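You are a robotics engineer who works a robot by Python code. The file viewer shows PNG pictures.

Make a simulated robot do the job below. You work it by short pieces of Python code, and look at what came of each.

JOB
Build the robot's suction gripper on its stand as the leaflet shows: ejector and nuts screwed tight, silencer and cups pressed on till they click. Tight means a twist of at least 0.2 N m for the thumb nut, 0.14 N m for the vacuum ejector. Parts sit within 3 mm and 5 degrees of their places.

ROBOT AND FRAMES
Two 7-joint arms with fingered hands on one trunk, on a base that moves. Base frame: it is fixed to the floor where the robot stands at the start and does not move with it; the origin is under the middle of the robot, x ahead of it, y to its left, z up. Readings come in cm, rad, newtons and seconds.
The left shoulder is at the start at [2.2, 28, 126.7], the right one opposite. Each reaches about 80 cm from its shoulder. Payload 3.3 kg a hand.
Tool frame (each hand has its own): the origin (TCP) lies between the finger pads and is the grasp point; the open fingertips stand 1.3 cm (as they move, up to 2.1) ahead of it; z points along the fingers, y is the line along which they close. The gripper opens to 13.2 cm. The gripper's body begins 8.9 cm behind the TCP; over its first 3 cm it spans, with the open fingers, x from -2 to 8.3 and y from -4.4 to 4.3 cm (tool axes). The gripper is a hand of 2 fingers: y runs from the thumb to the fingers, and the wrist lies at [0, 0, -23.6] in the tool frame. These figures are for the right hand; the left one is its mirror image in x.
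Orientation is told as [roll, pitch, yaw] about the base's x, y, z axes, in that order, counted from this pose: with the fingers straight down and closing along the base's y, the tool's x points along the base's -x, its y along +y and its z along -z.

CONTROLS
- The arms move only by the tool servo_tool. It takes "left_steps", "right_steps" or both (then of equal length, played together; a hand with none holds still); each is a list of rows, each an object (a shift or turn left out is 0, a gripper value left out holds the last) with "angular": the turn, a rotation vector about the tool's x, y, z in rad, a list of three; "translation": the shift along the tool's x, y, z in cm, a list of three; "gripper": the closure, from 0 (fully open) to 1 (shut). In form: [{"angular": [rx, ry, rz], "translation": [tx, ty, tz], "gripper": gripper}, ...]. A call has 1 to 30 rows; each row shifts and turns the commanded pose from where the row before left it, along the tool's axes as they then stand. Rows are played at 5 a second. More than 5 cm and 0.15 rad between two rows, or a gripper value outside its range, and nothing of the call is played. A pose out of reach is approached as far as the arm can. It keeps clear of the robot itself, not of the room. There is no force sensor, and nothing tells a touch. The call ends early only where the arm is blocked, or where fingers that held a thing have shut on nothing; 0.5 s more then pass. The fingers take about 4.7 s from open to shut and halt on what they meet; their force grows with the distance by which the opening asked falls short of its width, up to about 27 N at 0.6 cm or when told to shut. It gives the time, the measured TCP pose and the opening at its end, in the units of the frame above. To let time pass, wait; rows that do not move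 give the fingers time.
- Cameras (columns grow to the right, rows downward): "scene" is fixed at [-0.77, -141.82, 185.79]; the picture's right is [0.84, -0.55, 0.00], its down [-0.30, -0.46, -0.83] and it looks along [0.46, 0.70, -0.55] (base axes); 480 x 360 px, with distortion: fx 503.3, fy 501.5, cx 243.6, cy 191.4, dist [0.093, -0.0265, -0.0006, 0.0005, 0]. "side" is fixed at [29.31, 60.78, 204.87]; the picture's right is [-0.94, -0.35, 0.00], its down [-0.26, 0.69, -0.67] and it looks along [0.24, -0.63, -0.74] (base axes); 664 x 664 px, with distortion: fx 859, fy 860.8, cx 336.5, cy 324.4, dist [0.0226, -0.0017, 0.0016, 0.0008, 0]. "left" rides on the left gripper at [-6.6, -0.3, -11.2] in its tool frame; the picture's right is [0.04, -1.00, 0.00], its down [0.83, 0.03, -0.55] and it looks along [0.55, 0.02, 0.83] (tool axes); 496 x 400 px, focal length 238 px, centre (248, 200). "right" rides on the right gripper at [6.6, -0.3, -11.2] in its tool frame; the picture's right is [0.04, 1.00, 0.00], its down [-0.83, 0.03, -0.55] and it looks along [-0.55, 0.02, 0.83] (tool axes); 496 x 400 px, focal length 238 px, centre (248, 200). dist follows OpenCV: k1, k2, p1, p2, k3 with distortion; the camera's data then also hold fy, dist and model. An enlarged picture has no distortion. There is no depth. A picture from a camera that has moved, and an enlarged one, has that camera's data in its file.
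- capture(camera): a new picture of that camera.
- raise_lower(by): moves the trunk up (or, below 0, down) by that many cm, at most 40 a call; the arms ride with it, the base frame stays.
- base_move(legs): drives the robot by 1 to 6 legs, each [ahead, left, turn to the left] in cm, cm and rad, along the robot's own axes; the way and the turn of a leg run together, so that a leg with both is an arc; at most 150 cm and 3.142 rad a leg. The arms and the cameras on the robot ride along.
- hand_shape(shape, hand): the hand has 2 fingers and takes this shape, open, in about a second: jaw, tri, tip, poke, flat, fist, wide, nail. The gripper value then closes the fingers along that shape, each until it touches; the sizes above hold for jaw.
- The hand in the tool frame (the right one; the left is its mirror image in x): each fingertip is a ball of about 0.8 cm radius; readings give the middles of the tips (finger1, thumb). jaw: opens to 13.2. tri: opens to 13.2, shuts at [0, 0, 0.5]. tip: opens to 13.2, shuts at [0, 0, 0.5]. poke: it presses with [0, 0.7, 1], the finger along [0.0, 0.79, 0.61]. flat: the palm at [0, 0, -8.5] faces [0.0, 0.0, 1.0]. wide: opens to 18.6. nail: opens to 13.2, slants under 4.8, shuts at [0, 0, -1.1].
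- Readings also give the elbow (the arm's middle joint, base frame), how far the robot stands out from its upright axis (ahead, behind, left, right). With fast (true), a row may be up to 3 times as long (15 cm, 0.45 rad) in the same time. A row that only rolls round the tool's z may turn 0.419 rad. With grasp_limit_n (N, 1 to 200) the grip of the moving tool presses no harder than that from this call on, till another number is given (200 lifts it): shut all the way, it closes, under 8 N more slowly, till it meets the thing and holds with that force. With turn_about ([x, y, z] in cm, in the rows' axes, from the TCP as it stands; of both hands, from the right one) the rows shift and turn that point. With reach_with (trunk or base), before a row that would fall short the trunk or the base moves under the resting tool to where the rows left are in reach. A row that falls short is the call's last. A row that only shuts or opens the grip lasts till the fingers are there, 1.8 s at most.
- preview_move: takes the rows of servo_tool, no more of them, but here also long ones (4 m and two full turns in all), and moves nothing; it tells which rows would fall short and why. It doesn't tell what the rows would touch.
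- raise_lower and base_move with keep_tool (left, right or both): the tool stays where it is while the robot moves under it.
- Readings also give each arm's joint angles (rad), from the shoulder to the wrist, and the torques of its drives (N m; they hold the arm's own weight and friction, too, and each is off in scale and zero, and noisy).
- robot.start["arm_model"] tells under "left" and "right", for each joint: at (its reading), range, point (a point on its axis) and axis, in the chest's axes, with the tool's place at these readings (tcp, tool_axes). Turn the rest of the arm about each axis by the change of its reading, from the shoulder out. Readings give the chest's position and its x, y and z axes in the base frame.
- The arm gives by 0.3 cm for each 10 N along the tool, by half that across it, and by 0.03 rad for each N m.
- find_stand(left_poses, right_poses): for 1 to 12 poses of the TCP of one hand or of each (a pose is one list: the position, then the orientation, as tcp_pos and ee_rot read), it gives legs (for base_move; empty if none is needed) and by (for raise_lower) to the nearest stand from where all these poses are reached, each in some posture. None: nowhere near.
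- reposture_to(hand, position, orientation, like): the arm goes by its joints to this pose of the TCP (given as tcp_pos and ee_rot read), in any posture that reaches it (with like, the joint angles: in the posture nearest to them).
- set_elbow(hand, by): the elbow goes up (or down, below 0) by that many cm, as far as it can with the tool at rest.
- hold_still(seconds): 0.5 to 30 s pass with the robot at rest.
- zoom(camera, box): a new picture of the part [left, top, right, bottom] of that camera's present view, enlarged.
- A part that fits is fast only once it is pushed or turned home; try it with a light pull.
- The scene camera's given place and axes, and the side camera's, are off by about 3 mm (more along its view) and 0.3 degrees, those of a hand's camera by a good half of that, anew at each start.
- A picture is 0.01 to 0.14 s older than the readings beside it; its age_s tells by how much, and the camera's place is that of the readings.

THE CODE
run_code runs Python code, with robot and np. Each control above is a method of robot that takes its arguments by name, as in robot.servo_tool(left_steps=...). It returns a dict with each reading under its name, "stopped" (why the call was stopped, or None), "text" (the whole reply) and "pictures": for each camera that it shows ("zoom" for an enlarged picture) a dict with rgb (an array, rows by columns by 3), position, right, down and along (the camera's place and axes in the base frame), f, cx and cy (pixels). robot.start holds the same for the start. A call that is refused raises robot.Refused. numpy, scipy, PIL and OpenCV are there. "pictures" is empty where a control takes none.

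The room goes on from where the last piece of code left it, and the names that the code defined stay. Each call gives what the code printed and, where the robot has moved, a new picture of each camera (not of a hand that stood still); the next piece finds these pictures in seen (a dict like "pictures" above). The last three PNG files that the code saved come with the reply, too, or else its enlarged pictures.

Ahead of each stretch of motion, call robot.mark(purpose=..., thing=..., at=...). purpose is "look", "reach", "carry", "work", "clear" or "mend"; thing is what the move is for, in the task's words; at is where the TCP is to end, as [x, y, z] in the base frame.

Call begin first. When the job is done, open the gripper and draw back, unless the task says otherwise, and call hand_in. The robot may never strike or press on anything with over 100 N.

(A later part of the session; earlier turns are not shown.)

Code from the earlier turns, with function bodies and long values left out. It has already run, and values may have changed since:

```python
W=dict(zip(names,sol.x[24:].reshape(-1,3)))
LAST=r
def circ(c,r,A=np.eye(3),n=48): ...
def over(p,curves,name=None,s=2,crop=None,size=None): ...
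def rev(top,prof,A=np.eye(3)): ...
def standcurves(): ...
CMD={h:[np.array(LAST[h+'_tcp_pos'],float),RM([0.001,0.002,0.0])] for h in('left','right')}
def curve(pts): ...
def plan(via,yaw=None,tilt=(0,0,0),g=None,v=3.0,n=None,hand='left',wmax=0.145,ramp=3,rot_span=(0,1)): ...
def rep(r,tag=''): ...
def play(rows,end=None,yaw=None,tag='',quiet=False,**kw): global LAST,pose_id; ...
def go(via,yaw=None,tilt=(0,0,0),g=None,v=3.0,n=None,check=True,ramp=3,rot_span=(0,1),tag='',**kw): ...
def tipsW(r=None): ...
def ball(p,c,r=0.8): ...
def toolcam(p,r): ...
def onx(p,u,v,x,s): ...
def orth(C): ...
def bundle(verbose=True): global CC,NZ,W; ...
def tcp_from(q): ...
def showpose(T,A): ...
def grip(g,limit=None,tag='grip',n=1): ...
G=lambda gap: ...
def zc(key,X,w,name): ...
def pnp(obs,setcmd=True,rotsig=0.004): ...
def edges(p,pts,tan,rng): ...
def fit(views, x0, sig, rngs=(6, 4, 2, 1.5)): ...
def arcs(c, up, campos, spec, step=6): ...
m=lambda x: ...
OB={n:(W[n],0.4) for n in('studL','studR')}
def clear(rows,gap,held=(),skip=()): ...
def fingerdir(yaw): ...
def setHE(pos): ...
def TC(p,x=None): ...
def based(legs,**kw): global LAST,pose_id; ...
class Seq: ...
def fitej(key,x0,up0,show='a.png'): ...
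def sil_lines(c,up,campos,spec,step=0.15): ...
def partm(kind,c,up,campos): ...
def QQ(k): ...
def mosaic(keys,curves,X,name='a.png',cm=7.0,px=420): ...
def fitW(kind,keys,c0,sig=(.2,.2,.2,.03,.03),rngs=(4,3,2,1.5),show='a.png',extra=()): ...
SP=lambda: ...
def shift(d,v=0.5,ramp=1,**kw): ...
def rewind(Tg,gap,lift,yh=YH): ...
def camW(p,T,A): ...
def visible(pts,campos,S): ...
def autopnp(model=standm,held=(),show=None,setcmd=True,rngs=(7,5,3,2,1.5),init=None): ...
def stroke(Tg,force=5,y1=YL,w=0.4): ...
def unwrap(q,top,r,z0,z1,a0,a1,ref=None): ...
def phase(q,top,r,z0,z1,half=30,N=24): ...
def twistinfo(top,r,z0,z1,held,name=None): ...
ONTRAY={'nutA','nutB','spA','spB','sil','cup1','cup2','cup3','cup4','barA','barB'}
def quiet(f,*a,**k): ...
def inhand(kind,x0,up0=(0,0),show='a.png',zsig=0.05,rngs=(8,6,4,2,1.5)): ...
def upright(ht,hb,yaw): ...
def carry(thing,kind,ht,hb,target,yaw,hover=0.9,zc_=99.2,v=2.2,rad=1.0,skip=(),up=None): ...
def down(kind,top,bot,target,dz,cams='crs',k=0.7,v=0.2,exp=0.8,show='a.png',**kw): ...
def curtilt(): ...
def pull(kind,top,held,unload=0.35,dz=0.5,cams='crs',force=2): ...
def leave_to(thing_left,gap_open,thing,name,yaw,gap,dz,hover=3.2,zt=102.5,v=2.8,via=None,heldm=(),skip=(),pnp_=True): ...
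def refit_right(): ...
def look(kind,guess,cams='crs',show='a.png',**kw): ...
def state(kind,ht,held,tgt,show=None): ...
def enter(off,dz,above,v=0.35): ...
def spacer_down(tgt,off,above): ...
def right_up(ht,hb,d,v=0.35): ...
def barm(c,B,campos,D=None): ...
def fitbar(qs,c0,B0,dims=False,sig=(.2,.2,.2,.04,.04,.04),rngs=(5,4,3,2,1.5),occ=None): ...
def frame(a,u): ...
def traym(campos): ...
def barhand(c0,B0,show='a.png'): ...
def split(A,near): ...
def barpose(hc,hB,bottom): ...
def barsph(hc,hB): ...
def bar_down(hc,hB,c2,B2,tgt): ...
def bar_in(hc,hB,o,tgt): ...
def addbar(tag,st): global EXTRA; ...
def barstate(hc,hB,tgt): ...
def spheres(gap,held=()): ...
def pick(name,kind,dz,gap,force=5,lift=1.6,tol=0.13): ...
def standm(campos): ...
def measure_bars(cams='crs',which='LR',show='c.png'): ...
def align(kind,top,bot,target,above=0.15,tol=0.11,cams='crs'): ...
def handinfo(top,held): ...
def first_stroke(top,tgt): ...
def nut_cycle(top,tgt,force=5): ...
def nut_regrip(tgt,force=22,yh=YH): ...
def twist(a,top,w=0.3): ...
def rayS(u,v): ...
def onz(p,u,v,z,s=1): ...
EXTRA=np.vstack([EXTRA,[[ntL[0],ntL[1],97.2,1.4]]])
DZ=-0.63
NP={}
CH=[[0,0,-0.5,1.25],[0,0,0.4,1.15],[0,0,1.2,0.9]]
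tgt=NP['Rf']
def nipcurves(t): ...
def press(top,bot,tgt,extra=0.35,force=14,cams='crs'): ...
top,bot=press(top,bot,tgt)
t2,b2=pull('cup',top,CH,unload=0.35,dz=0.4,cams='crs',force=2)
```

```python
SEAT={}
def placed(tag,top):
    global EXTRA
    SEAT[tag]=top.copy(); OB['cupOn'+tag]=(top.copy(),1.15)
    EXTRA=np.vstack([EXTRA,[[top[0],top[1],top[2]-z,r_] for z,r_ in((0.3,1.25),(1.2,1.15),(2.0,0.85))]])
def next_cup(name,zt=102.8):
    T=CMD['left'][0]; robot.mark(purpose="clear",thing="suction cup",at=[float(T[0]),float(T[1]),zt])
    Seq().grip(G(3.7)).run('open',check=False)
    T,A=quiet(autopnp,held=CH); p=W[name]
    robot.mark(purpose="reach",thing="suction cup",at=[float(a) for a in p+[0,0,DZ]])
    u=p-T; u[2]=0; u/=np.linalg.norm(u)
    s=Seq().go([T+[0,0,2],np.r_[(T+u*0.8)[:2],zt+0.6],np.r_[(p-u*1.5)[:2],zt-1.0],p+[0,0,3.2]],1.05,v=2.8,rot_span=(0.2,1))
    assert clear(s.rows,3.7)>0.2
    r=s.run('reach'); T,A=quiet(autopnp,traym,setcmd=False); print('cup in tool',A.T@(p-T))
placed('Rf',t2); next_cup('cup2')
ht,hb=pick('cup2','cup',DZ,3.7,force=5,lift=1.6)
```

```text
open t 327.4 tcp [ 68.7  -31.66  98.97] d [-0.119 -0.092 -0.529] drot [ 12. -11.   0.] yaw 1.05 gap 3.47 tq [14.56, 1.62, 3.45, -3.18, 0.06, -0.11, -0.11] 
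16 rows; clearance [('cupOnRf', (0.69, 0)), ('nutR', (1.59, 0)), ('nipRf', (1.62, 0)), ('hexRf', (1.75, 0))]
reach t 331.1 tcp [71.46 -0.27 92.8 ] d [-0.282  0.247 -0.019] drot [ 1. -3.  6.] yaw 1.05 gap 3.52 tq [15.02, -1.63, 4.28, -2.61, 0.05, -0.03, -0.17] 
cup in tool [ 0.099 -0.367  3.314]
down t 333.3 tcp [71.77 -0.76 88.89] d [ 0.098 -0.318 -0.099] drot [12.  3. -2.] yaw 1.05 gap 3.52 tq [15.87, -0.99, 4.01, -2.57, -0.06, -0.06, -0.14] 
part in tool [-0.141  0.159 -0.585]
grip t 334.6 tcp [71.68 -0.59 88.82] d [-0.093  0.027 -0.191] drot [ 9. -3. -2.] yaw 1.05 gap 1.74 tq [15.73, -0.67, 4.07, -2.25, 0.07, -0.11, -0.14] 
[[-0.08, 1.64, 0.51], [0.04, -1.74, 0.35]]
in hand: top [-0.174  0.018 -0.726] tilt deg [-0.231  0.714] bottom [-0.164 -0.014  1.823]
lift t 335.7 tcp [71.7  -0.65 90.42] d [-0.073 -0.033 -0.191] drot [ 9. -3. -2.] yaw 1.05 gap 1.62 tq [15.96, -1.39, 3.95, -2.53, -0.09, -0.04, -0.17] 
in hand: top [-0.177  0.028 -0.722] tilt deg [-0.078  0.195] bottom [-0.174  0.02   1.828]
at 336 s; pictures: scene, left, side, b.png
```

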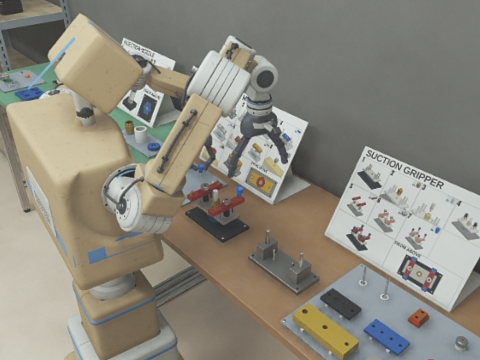

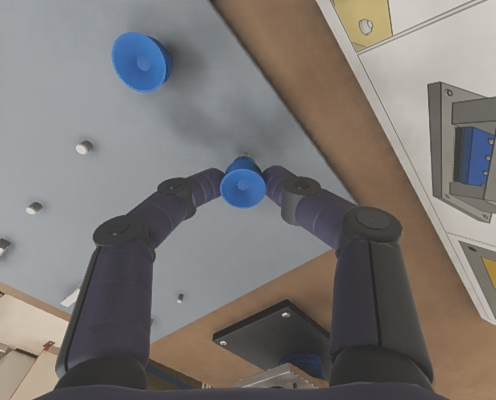

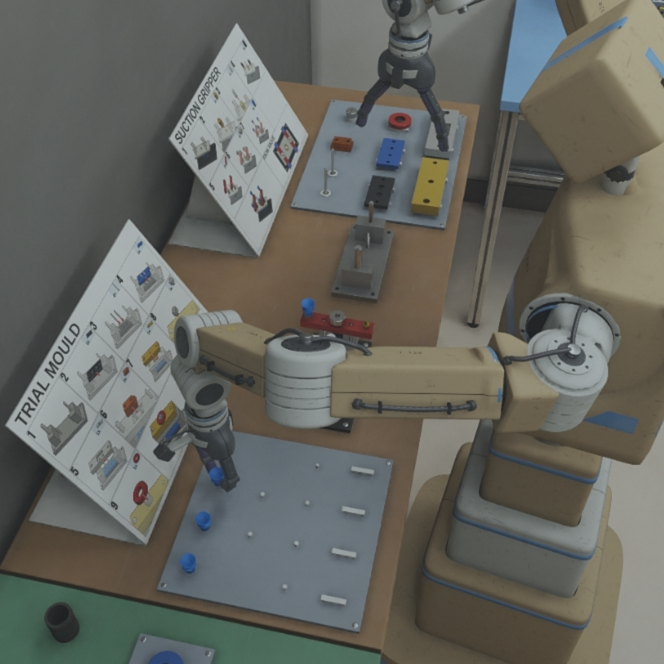

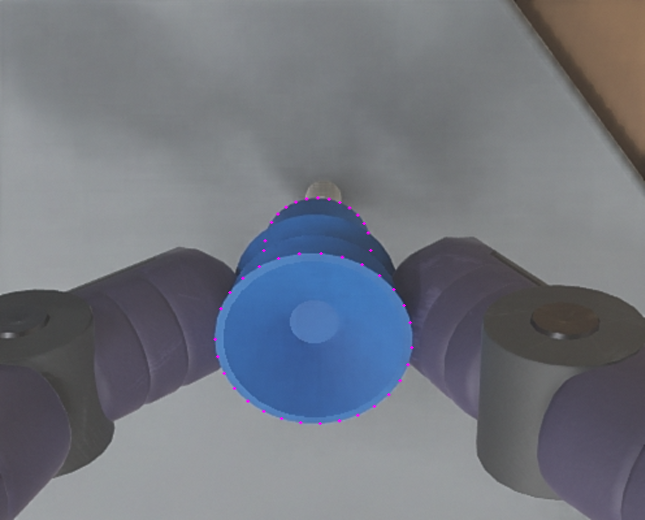

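```python
BIAS=np.array([0.065,0,0.13])
def cup_over(tag,ht,hb,comp=(0.1,0.2,0),cams='crs'):
    tgt=NP[tag]; T=CMD['left'][0]; u=tgt-T; u[2]=0; u/=np.linalg.norm(u)
    carry('suction cup','cup',ht+BIAS,hb+BIAS,tgt+comp,1.05,hover=0.9,zc_=99.4,v=2.3,up=[[T[0],T[1],T[2]+3],np.r_[(T+3.5*u)[:2],101.6]])
    ht,hb,top,bot=state('cup',ht,CH,tgt,show='b.png')
    top,bot=quiet(look,'cup',top+CMD['left'][1]@BIAS,cams); print('bottom-target',bot-tgt,'tilt',np.degrees((top-bot)[:2]/2.55)); return tgt,top,bot
tgt,top,bot=cup_over('Rn',ht,hb)
```

```text
21 rows; clearance [('nipRn', (0.51, 20)), ('hexRn', (1.41, 20)), ('silOn', (1.92, 16)), ('barR-5', (2.21, 20))]
carry t 340.9 tcp [ 58.4  -32.99 100.3 ] d [-0.202 -0.041 -0.479] drot [11. -4. -3.] yaw 1.05 gap 1.62 tq [13.26, 2.41, 4.91, -2.47, -0.06, -0.16, -0.07] 
   by hand: bottom-target [-0.081  0.197  0.679] top-target [-0.084  0.181] in-hand top [-0.176  0.028 -0.721] hand-cmd [-0.216 -0.07  -0.352]
bottom-target [-0.141  0.124  0.533] tilt [0.441 0.074]
at 341 s; pictures: scene, left, side, b.png, a.png
```

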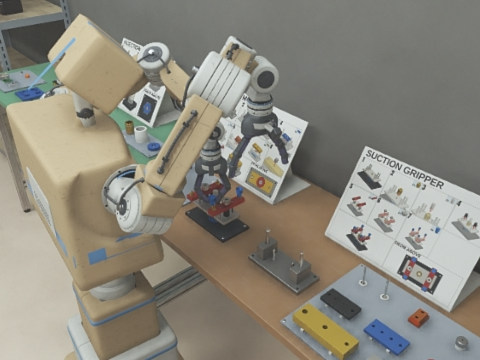

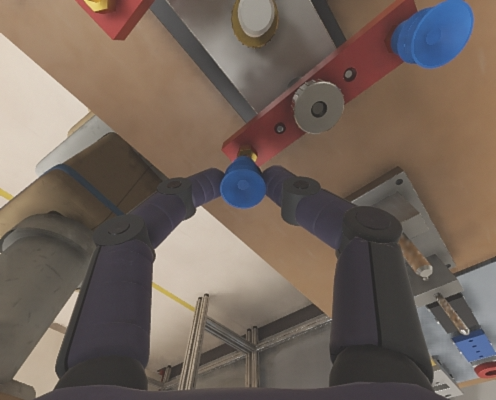

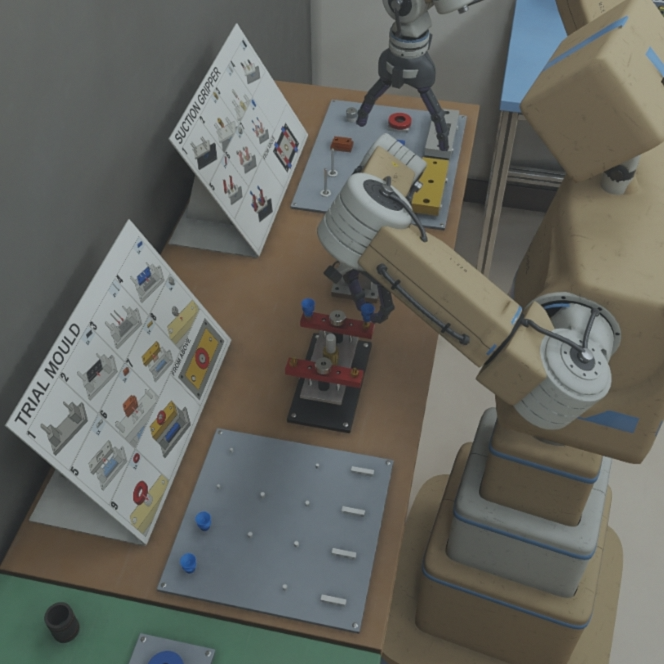

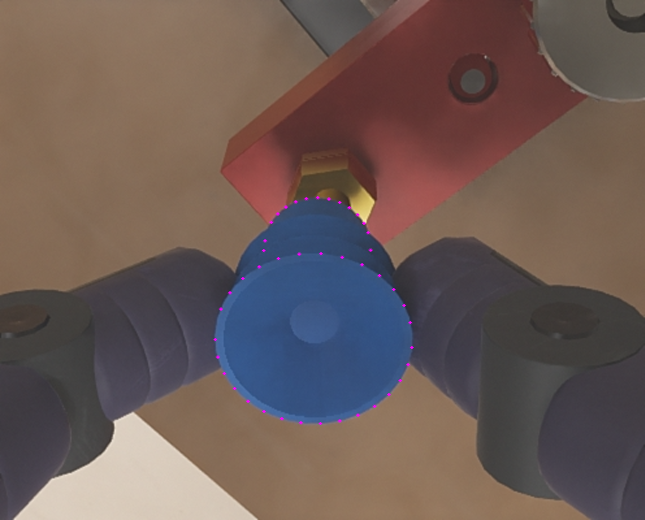

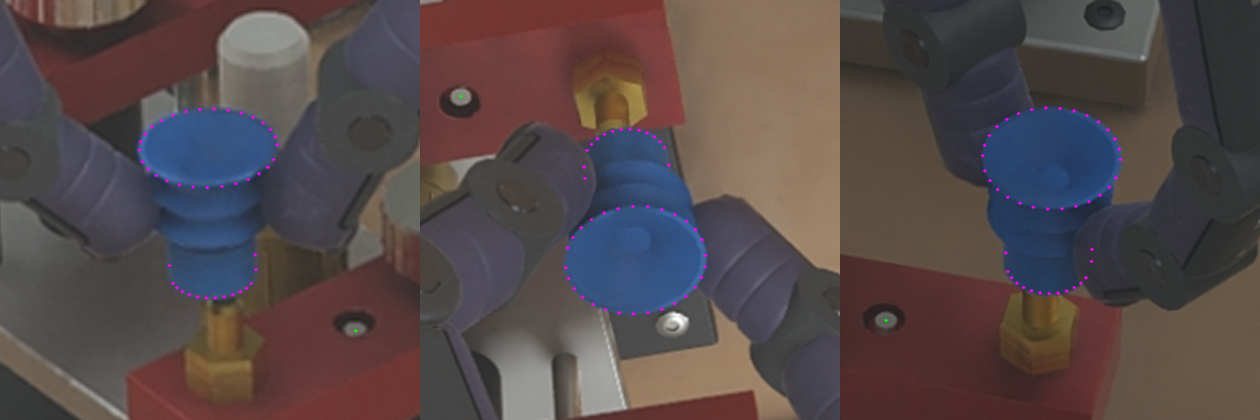

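```python
mosaic(look.keys,lambda q:nipcurves(tgt),tgt-[0,0,0.6],'c.png',3.5,400)
top,bot=down('cup',top,bot,tgt,-(bot[2]-tgt[2])+0.2,k=0.5,v=0.35,exp=1)
if np.linalg.norm((bot-tgt)[:2])<0.125:
    top,bot=down('cup',top,bot,tgt,-(bot[2]-tgt[2])-0.45,k=0.4); handinfo(top,CH)
```

```text
down t 341.4 tcp [ 58.36 -33.1   99.97] d [-0.312 -0.089 -0.475] drot [11. -4. -3.] yaw 1.05 gap 1.62 tq [12.75, 2.06, 4.72, -2.45, 0.03, -0.16, -0.09] 
   bottom-target [-0.114  0.12   0.283] tilt [0.437 0.118] tips [[0.04, 1.73, 0.44], [0.0, -1.72, 0.51]]
at 341 s; pictures: scene, left, side, c.png, a.png
```

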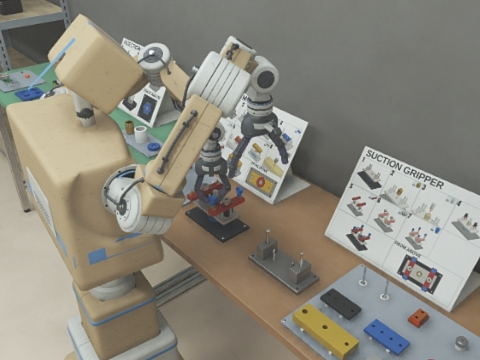

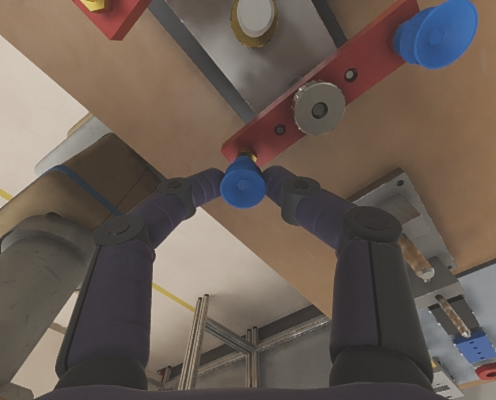

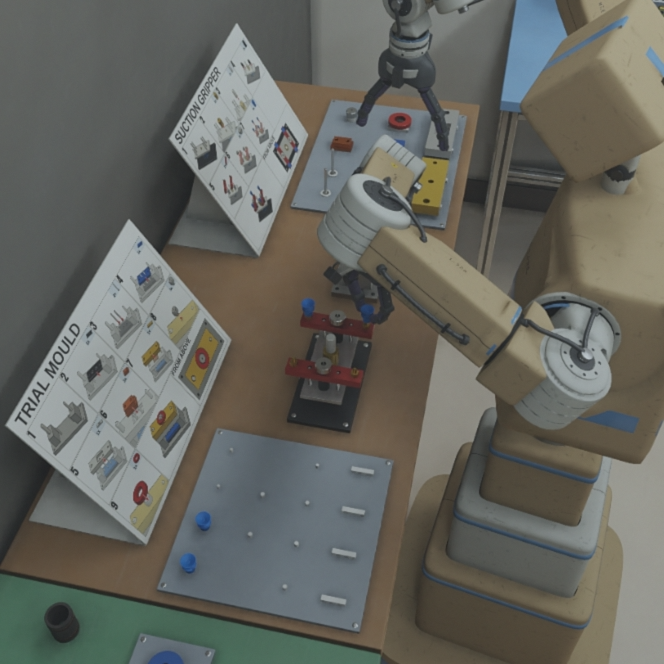

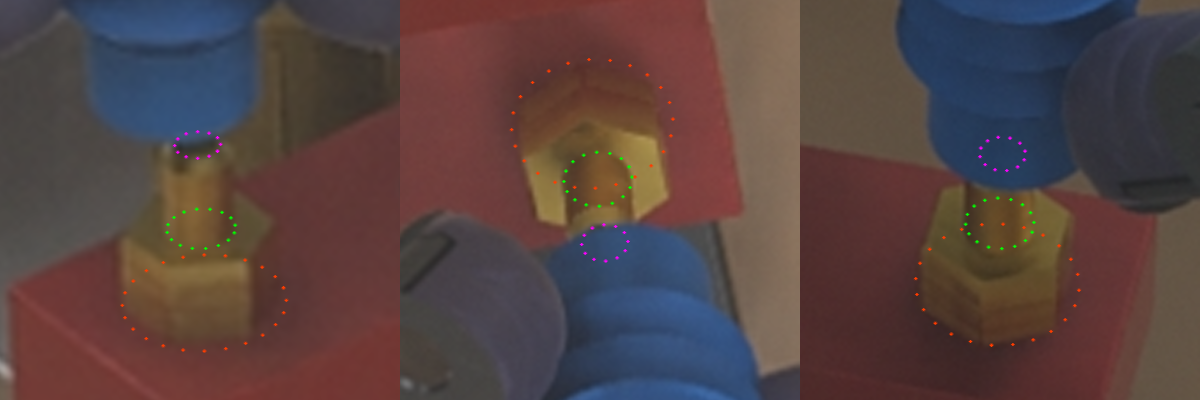

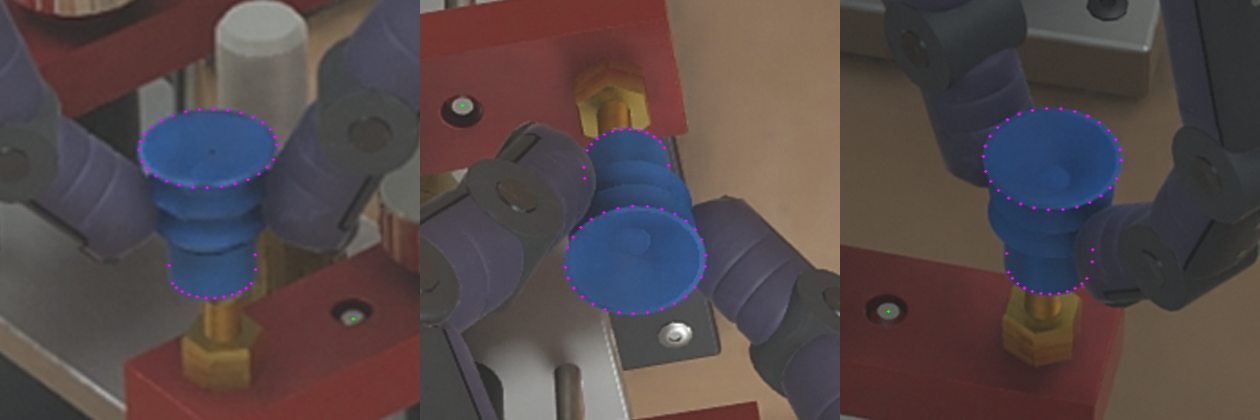

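```python
tgt=tgt+[0,0.04,0]
top,bot=down('cup',top,bot,tgt,-(bot[2]-tgt[2])+0.08,k=0.75,v=0.35,exp=1)
if np.linalg.norm((bot-tgt)[:2])<0.125:
    top,bot=down('cup',top,bot,tgt,-(bot[2]-tgt[2])-0.45,k=0.4); handinfo(top,CH)
```

```text
down t 342.0 tcp [ 58.47 -33.2   99.78] d [-0.287 -0.129 -0.463] drot [11. -4. -3.] yaw 1.05 gap 1.62 tq [12.69, 1.87, 4.57, -2.58, 0.02, -0.16, -0.14] 
   bottom-target [-0.023 -0.011  0.053] tilt [0.262 0.19 ] tips [[0.04, 1.73, 0.44], [0.0, -1.72, 0.51]]
down t 343.0 tcp [ 58.32 -33.11  99.29] d [-0.447 -0.044 -0.45 ] drot [11. -4. -3.] yaw 1.05 gap 1.62 tq [12.6, 1.89, 4.79, -2.27, -0.02, -0.14, -0.09] 
   bottom-target [ 0.008  0.006 -0.407] tilt [0.406 0.137] tips [[0.04, 1.73, 0.44], [0.0, -1.72, 0.51]]
   top in tool [-0.115  0.031 -0.569] hand-cmd [-0.238 -0.032 -0.246]
at 343 s; pictures: scene, left, side, a.png
```

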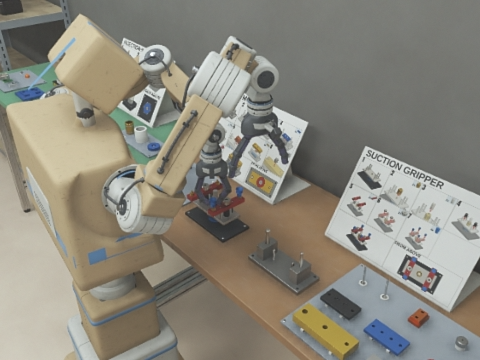

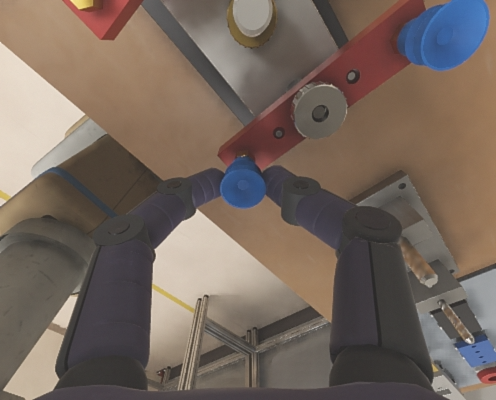

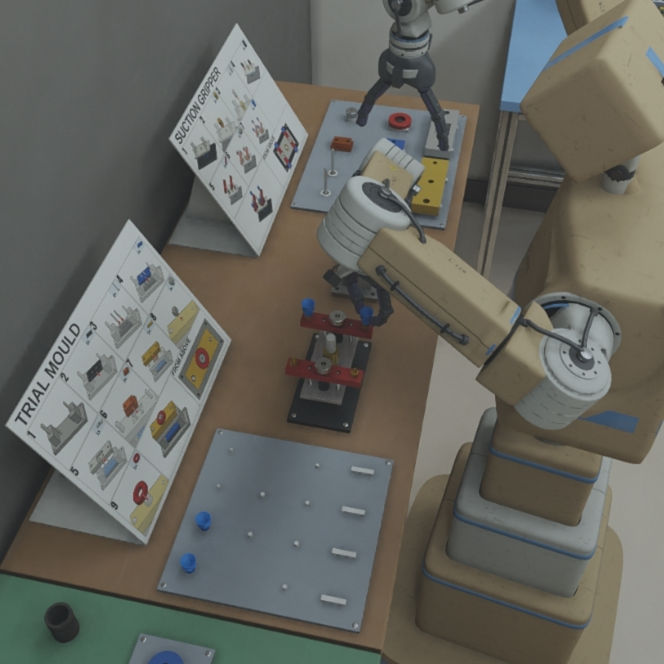

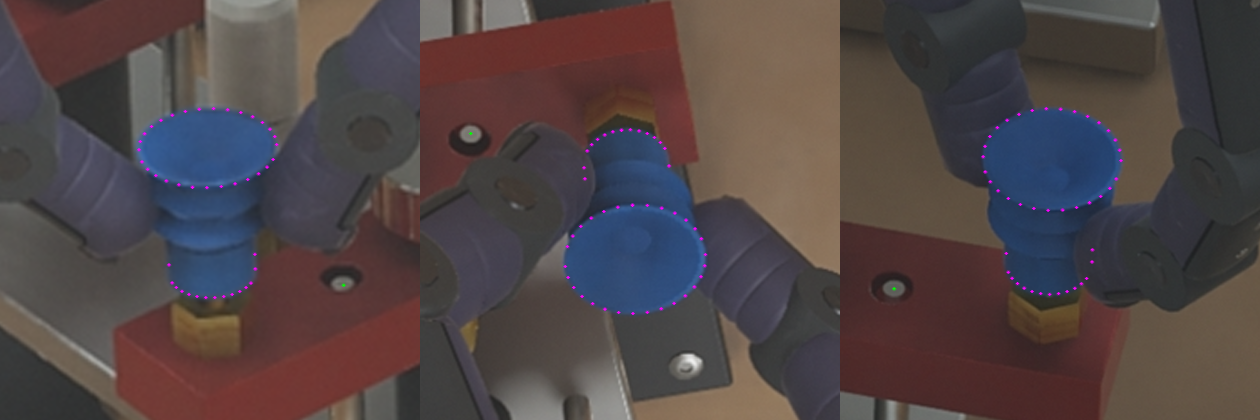

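```python
top,bot=press(top,bot,tgt,extra=0.38)
mosaic(look.keys,lambda q:[circ(tgt-[0,0,1.7],0.72,n=24)],tgt-[0,0,0.6],'b.png',3.5,400)
print('top',top)
if top[2]<99.66:
    t2,b2=pull('cup',top,CH,unload=0.38,dz=0.4,cams='crs',force=2); print(b2-tgt)
```

```text
press t 344.7 tcp [ 58.38 -33.23  98.71] d [-0.387 -0.164 -0.157] drot [ 8. -6. -1.] yaw 1.05 gap 1.67 tq [9.69, 0.63, 2.9, -1.63, -0.01, 0.13, -0.18] 
[[0.02, 1.66, 0.53], [0.01, -1.47, 0.39]]
   bottom-target [ 0.001 -0.004 -0.876] tilt [ 0.06  -0.029]
   top in tool [-0.125  0.061 -0.707] hand-cmd [-0.236 -0.071  0.02 ]
top [ 58.538 -33.004  99.595]
pull t 346.5 tcp [ 58.34 -33.17  99.07] d [-0.427 -0.104 -0.577] drot [11. -3. -4.] yaw 1.05 gap 1.58 tq [14.21, 2.31, 5.42, -2.7, 0.03, -0.07, -0.14] 
[[-0.04, 1.61, 0.57], [0.03, -1.7, 0.51]]
   part rose [ 0.003 -0.002 -0.   ] top in tool [-0.132  0.043 -0.386] hand-cmd [-0.255 -0.074 -0.44 ]
[ 0.005 -0.009 -0.876]
at 347 s; pictures: scene, side, b.png, a.png
```

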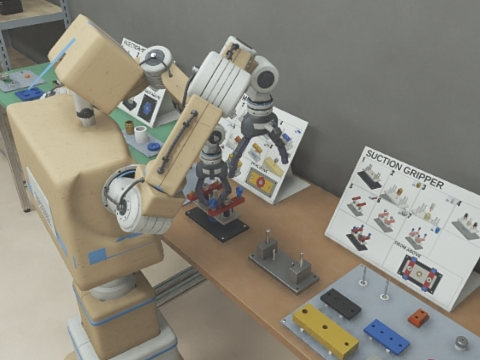

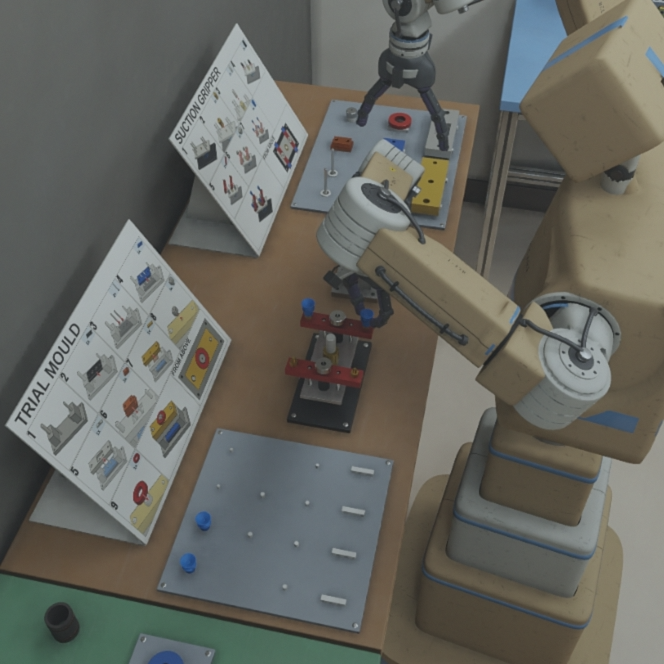

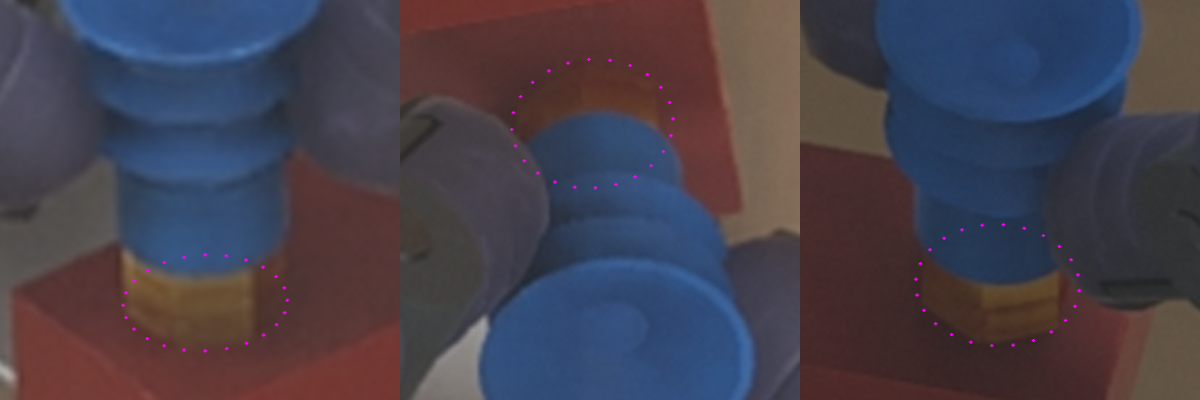

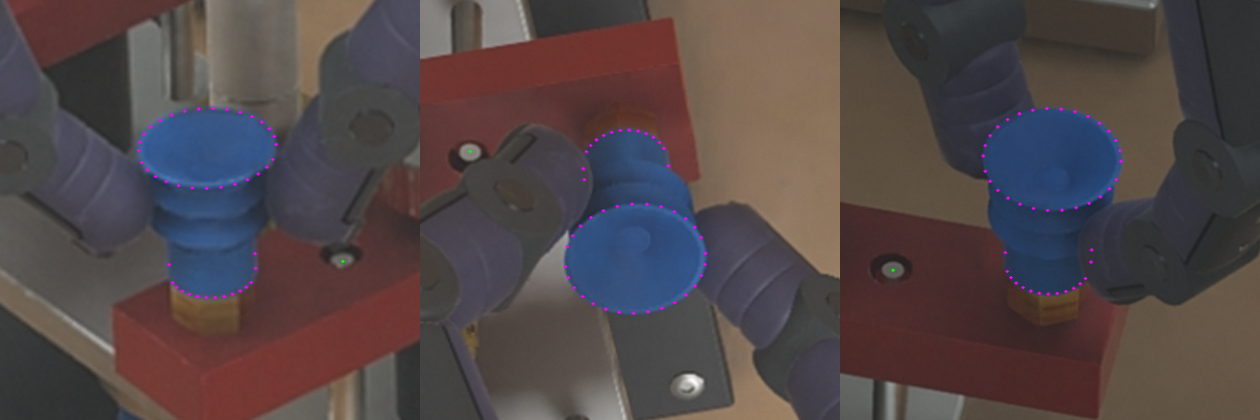

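```python
def pickcup(name,k=0.45):
    p=W[name]; Tg=p+[0,0,DZ]
    T,A=quiet(autopnp,traym); go([np.r_[(T+(Tg-T)*k)[:2],Tg[2]]],v=1.0,ramp=2,tag='down')
    T,A=quiet(autopnp,traym); e=A.T@(p-T); print('part in tool',e)
    assert np.hypot(*e[:2])<0.4
    s=Seq()
    if abs(e[0])>0.15 or abs(e[1])>0.22 or abs(e[2]-DZ)>0.2: s.go([T+(Tg-T)*0.5],None,curtilt(),ramp=1); e=np.array([0,0,DZ])
    r=s.grip(1).run('grip',check=False,grasp_limit_n=5); print(r['left_fingertips'])
    ONTRAY.discard(name); OB.pop(name,None)
    t0,_=inhand('cup',e-BIAS,show=None)
    assert abs(t0[0])<0.35 and r['left_finger_gap']>1.4
    shift([0,0,1.6],v=0.6,tag='lift'); return inhand('cup',t0,show='b.png')
placed('Rn',t2); next_cup('cup3')
ht,hb=pickcup('cup3')
```

```text
open t 347.7 tcp [ 58.46 -33.21  99.06] d [-0.307 -0.144 -0.587] drot [11. -3. -4.] yaw 1.05 gap 3.63 tq [12.52, 2.01, 4.71, -2.37, 0.01, -0.12, -0.14] 
20 rows; clearance [('cupOnRn', (0.66, 0)), ('nutR', (1.6, 0)), ('nipRn', (1.83, 0)), ('hexRn', (2.02, 0))]
reach t 352.7 tcp [70.89  6.45 92.83] d [0.163 0.049 0.009] drot [ 8.  2. -4.] yaw 1.05 gap 3.66 tq [15.3, -1.66, 4.34, -2.57, -0.02, 0.0, -0.09] 
cup in tool [0.109 0.097 3.37 ]
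down t 354.0 tcp [70.74  6.56 88.91] d [-0.099  0.12  -0.081] drot [  9. -18.  -5.] yaw 1.05 gap 3.66 tq [15.5, -0.64, 4.24, -2.06, 0.13, -0.16, -0.14] 
part in tool [ 0.032  0.054 -0.547]
grip t 355.4 tcp [70.77  6.56 88.96] d [-0.02   0.158 -0.114] drot [  7. -19.  -0.] yaw 1.05 gap 1.86 tq [14.79, -0.9, 4.15, -2.3, 0.08, -0.14, -0.11] 
[[-0.01, 1.81, 0.43], [0.05, -1.64, 0.42]]
in hand: top [ 0.001  0.082 -0.669] tilt deg [-0.314 -0.552] bottom [0.015 0.107 1.881]
lift t 356.4 tcp [70.71  6.48 90.44] d [-0.08   0.078 -0.234] drot [  7. -19.  -0.] yaw 1.05 gap 1.84 tq [15.13, -0.85, 4.33, -2.18, -0.01, -0.07, -0.11] 
in hand: top [ 0.003  0.095 -0.677] tilt deg [-0.334 -0.684] bottom [0.017 0.125 1.872]
at 356 s; pictures: scene, left, side, b.png
```

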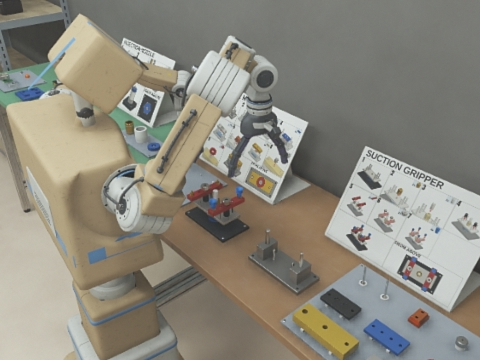

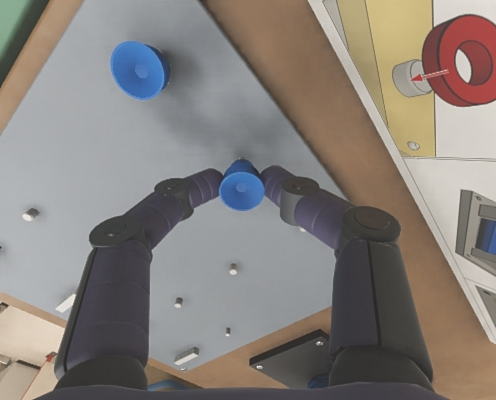

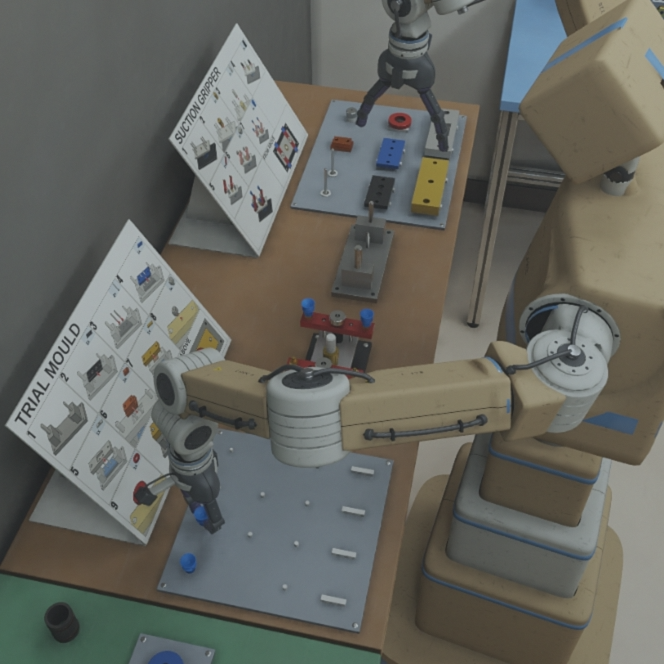

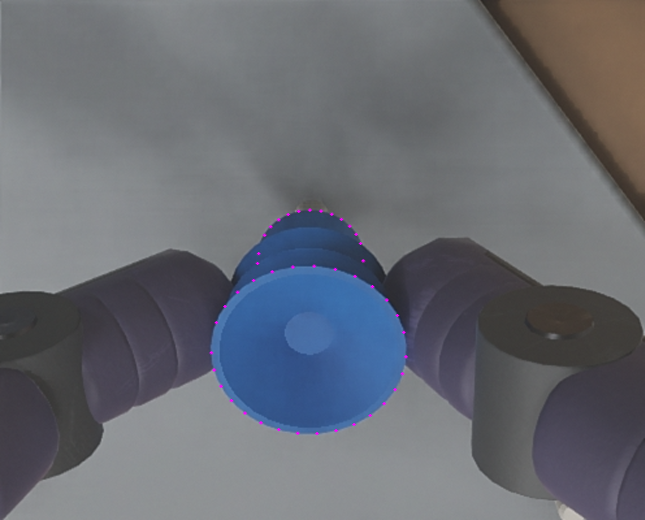

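```python
tgt,top,bot=cup_over('Lf',ht,hb,comp=(0.08,0.08,0))
mosaic(look.keys,lambda q:nipcurves(tgt),tgt-[0,0,0.6],'c.png',3.5,400)
```

```text
18 rows; clearance [('nipLf', (0.48, 17)), ('hexLf', (1.38, 17)), ('barL5', (2.18, 17)), ('barL3', (2.24, 17))]
carry t 361.0 tcp [ 67.01 -21.22 100.05] d [-0.201 -0.224 -0.737] drot [ 12. -18.  -3.] yaw 1.05 gap 1.82 tq [14.65, 0.38, 4.83, -2.55, 0.08, -0.17, -0.13] 
   by hand: bottom-target [ 0.079 -0.009  0.483] top-target [ 0.045 -0.031] in-hand top [ 0.001  0.095 -0.682] hand-cmd [-0.057 -0.163 -0.552]
bottom-target [ 0.019 -0.088  0.395] tilt [-0.534 -0.029]
at 361 s; pictures: scene, left, side, b.png, a.png, c.png
```

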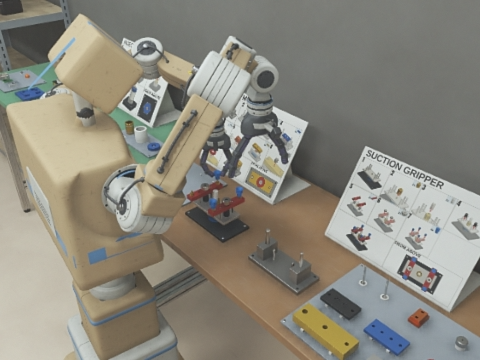

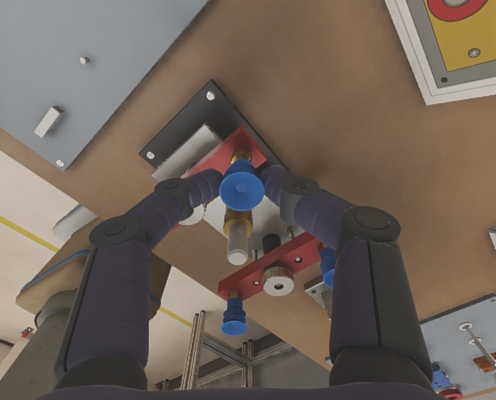

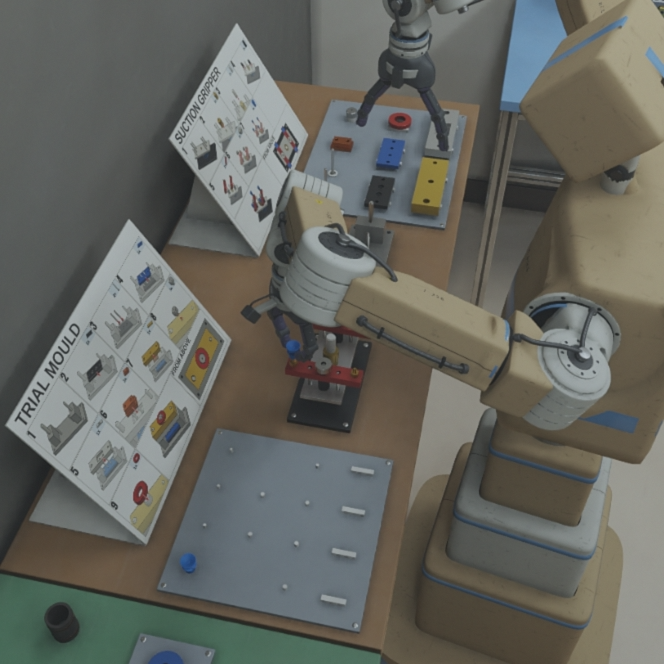

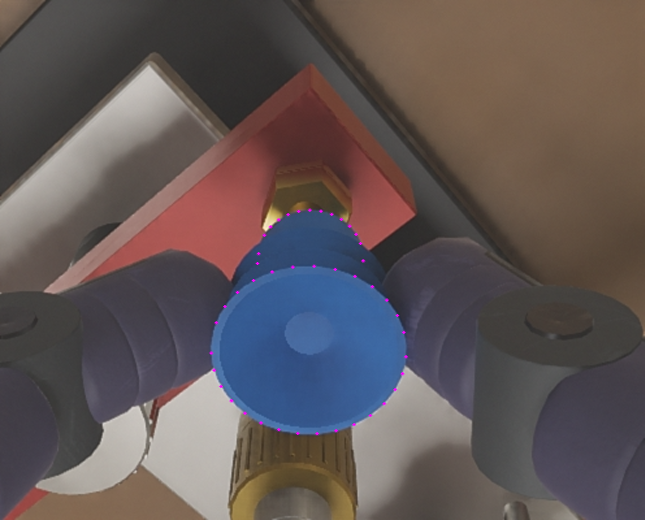

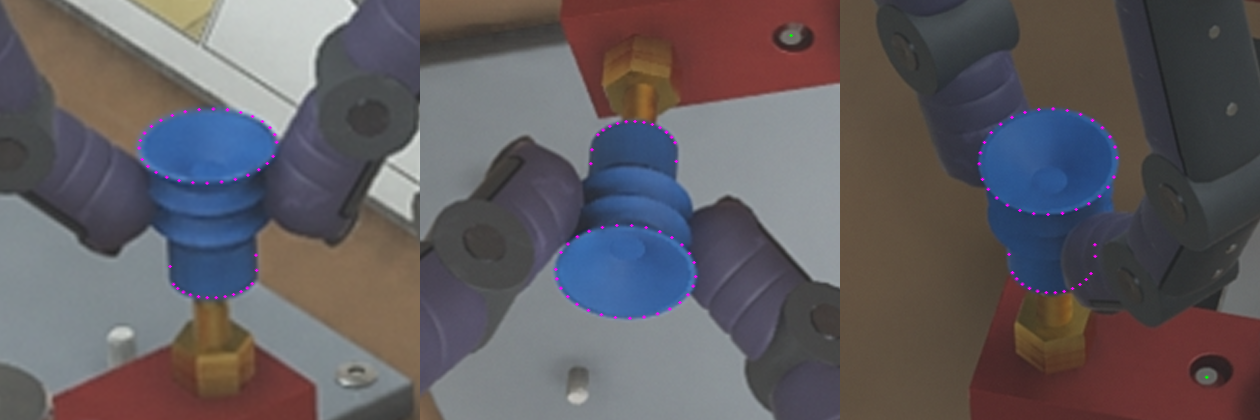

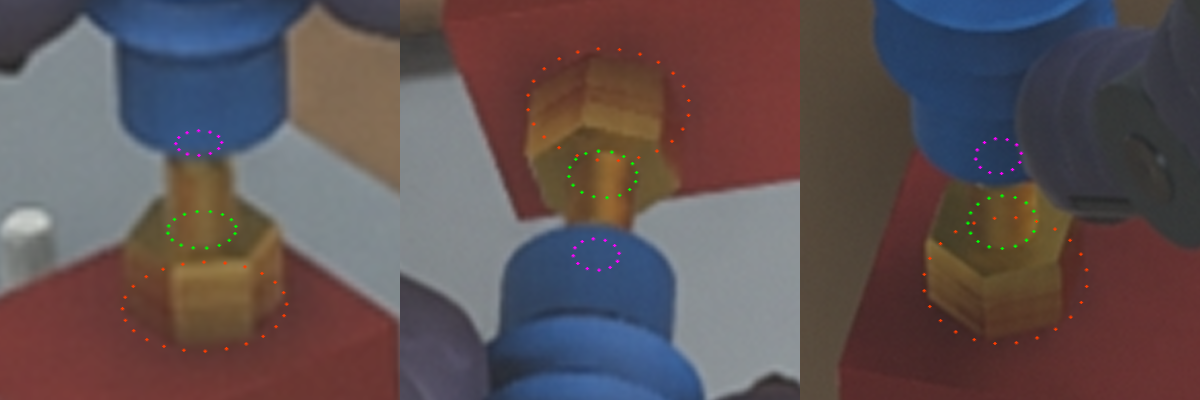

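```python
def finish_cup(top,bot,tgt,cams='crs',k=0.5):
    e=(tgt-bot); T=CMD['left'][0]
    s=Seq().go([T+np.r_[e[:2]*k,e[2]+0.1],T+np.r_[e[:2]*k,e[2]-0.5]],None,curtilt(),v=0.22,ramp=1); s.run('down',check=False)
    top,bot=quiet(look,'cup',top+np.r_[e[:2]*k,e[2]-0.4],cams,rngs=(6,4,3,2,1.5)); tl=np.degrees((top-bot)[:2]/2.55); print('   bottom-target',bot-tgt,'tilt',tl); handinfo(top,CH)
    assert (bot-tgt)[2]<-0.25 and np.linalg.norm((bot-tgt)[:2])<0.12 and np.linalg.norm(tl)<3.5
    top,bot=press(top,bot,tgt,extra=0.38,cams=cams); print('top',top)
    mosaic(look.keys,lambda q:[circ(tgt-[0,0,1.7],0.72,n=24)],tgt-[0,0,0.6],'b.png',3.5,400)
    assert top[2]<99.66
    t2,b2=pull('cup',top,CH,unload=0.38,dz=0.4,cams=cams,force=2); print(b2-tgt); return t2,b2
t2,b2=finish_cup(top,bot,tgt)
```

```text
down t 362.3 tcp [ 67.13 -21.04  99.32] d [-0.072 -0.088 -0.572] drot [ 11. -17.  -1.] yaw 1.05 gap 1.82 tq [14.66, 0.18, 4.62, -2.5, 0.04, -0.29, -0.13] 
   bottom-target [ 0.024  0.019 -0.457] tilt [0.953 2.321]
   top in tool [ 0.036  0.129 -0.607] hand-cmd [ 0.018 -0.043 -0.523]
press t 364.0 tcp [ 67.06 -21.08  98.69] d [-0.142 -0.128 -0.379] drot [ 11. -17.  -1.] yaw 1.05 gap 1.89 tq [11.81, -0.21, 3.07, -2.21, 0.16, -0.36, -0.18] 
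[[0.04, 1.69, 0.53], [0.03, -1.42, 0.39]]
   bottom-target [-0.004  0.026 -0.844] tilt [-0.442  0.895]
   top in tool [ 0.056  0.185 -0.732] hand-cmd [-0.01  -0.108 -0.208]
top [ 66.985 -21.021  99.588]
pull t 365.9 tcp [ 67.05 -21.09  99.27] d [-0.152 -0.138 -0.579] drot [ 11. -17.  -1.] yaw 1.05 gap 1.89 tq [15.48, 0.09, 5.0, -2.58, -0.16, -0.02, -0.16] 
[[0.04, 1.91, 0.47], [-0.1, -1.63, 0.5]]
   part rose [ 0.013 -0.037  0.014] top in tool [ 0.063  0.118 -0.313] hand-cmd [-0.062 -0.109 -0.556]
[-0.006  0.029 -0.83 ]
at 366 s; pictures: scene, left, side, b.png, a.png
```

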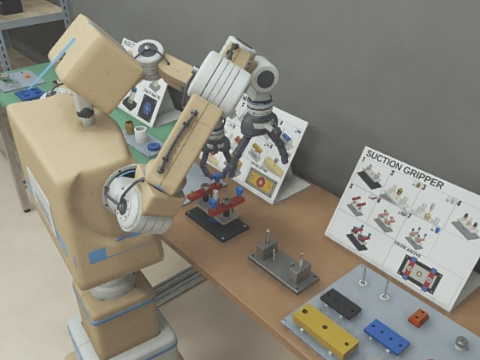

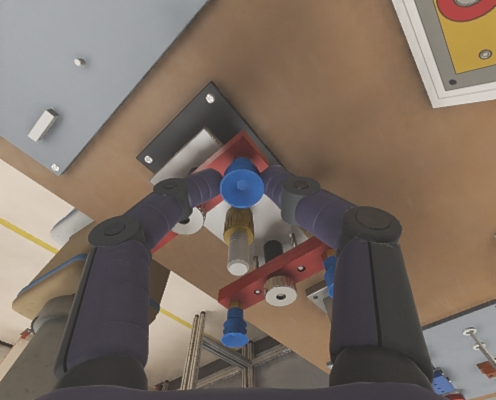

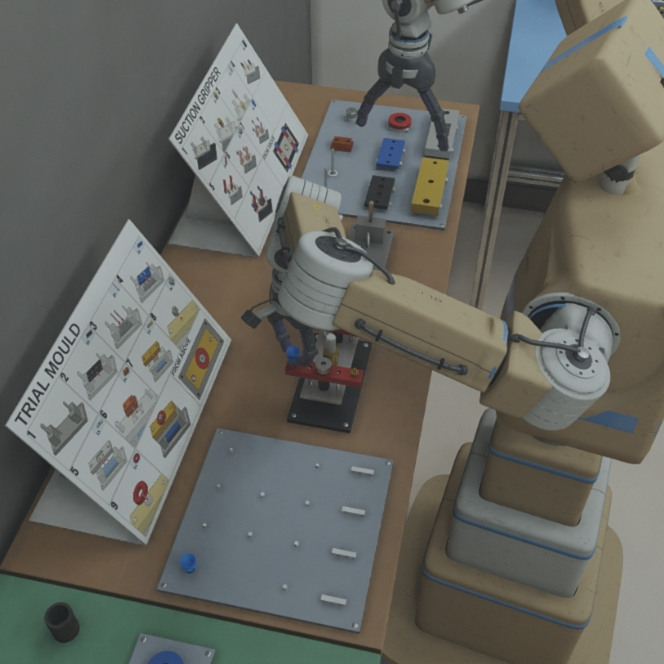

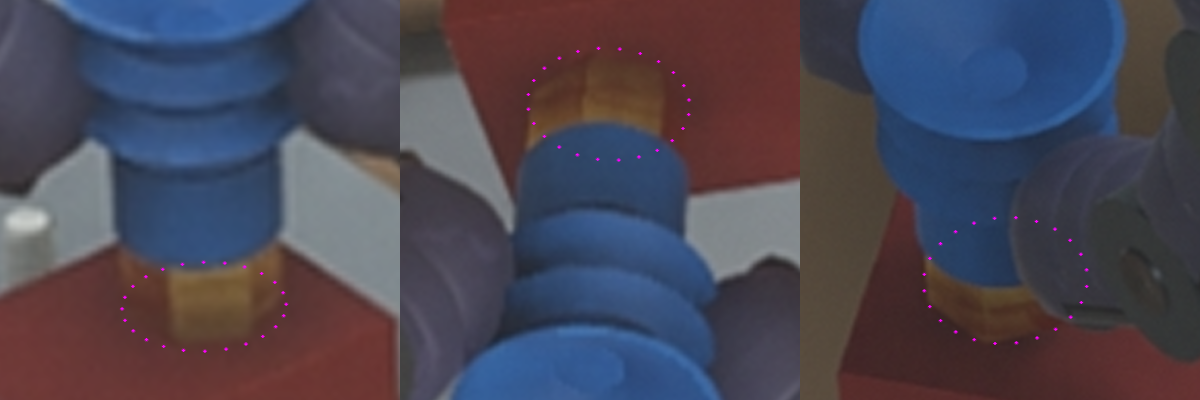

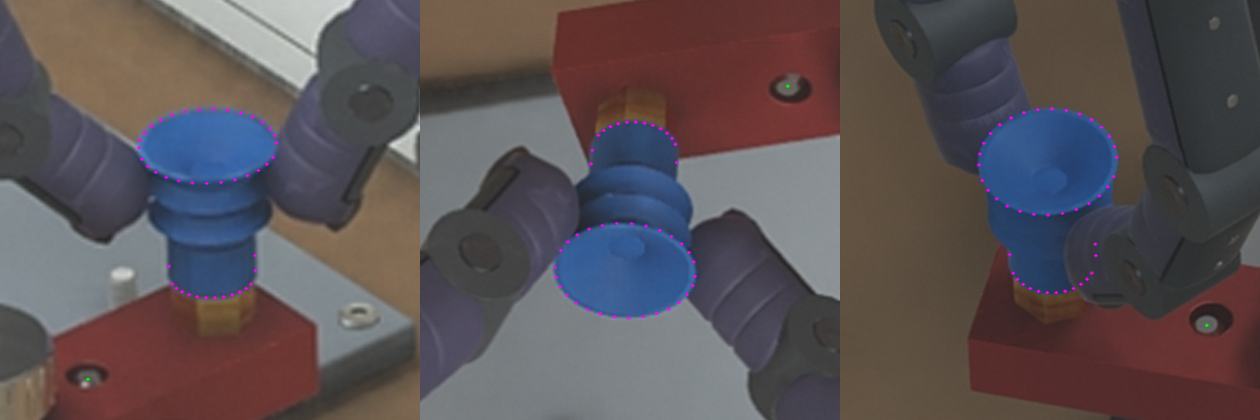

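```python
placed('Lf',t2); next_cup('cup4')
ht,hb=pickcup('cup4')
```

```text
open t 367.0 tcp [ 67.06 -21.03  99.36] d [-0.142 -0.078 -0.489] drot [ 11. -17.  -1.] yaw 1.05 gap 3.55 tq [14.8, 0.5, 4.82, -2.26, 0.05, -0.14, -0.11] 
17 rows; clearance [('cupOnLf', (0.54, 0)), ('nipLf', (1.71, 0)), ('nutL', (1.71, 0)), ('hexLf', (1.94, 0))]
reach t 371.4 tcp [69.63 13.38 92.78] d [-0.09   0.061 -0.033] drot [-1. -6.  3.] yaw 1.05 gap 3.56 tq [14.52, -1.35, 4.11, -2.24, -0.03, -0.13, -0.09] 
cup in tool [ 0.005 -0.179  3.244]
down t 372.8 tcp [69.45 13.47 89.07] d [-0.176  0.06   0.087] drot [26.  0.  4.] yaw 1.05 gap 3.56 tq [14.95, -0.33, 3.87, -2.06, 0.11, -0.19, -0.12] 
part in tool [-0.028 -0.153 -0.365]
grip t 374.4 tcp [69.59 13.4  88.71] d [-0.057  0.057 -0.405] drot [33.  6.  3.] yaw 1.05 gap 1.55 tq [14.67, -0.79, 3.66, -2.2, 0.04, -0.15, -0.12] 
[[-0.02, 1.6, 0.52], [0.03, -1.64, 0.52]]
in hand: top [-0.123 -0.012 -0.848] tilt deg [-0.862  2.393] bottom [-0.085 -0.118  1.699]
lift t 375.3 tcp [69.7  13.38 90.46] d [ 0.053  0.037 -0.255] drot [34.  5.  3.] yaw 1.05 gap 1.52 tq [14.13, -0.51, 4.12, -2.19, 0.07, -0.18, -0.07] 
in hand: top [-0.127 -0.008 -0.83 ] tilt deg [-0.887  1.645] bottom [-0.087 -0.081  1.719]
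at 375 s; pictures: scene, left, side, b.png
```

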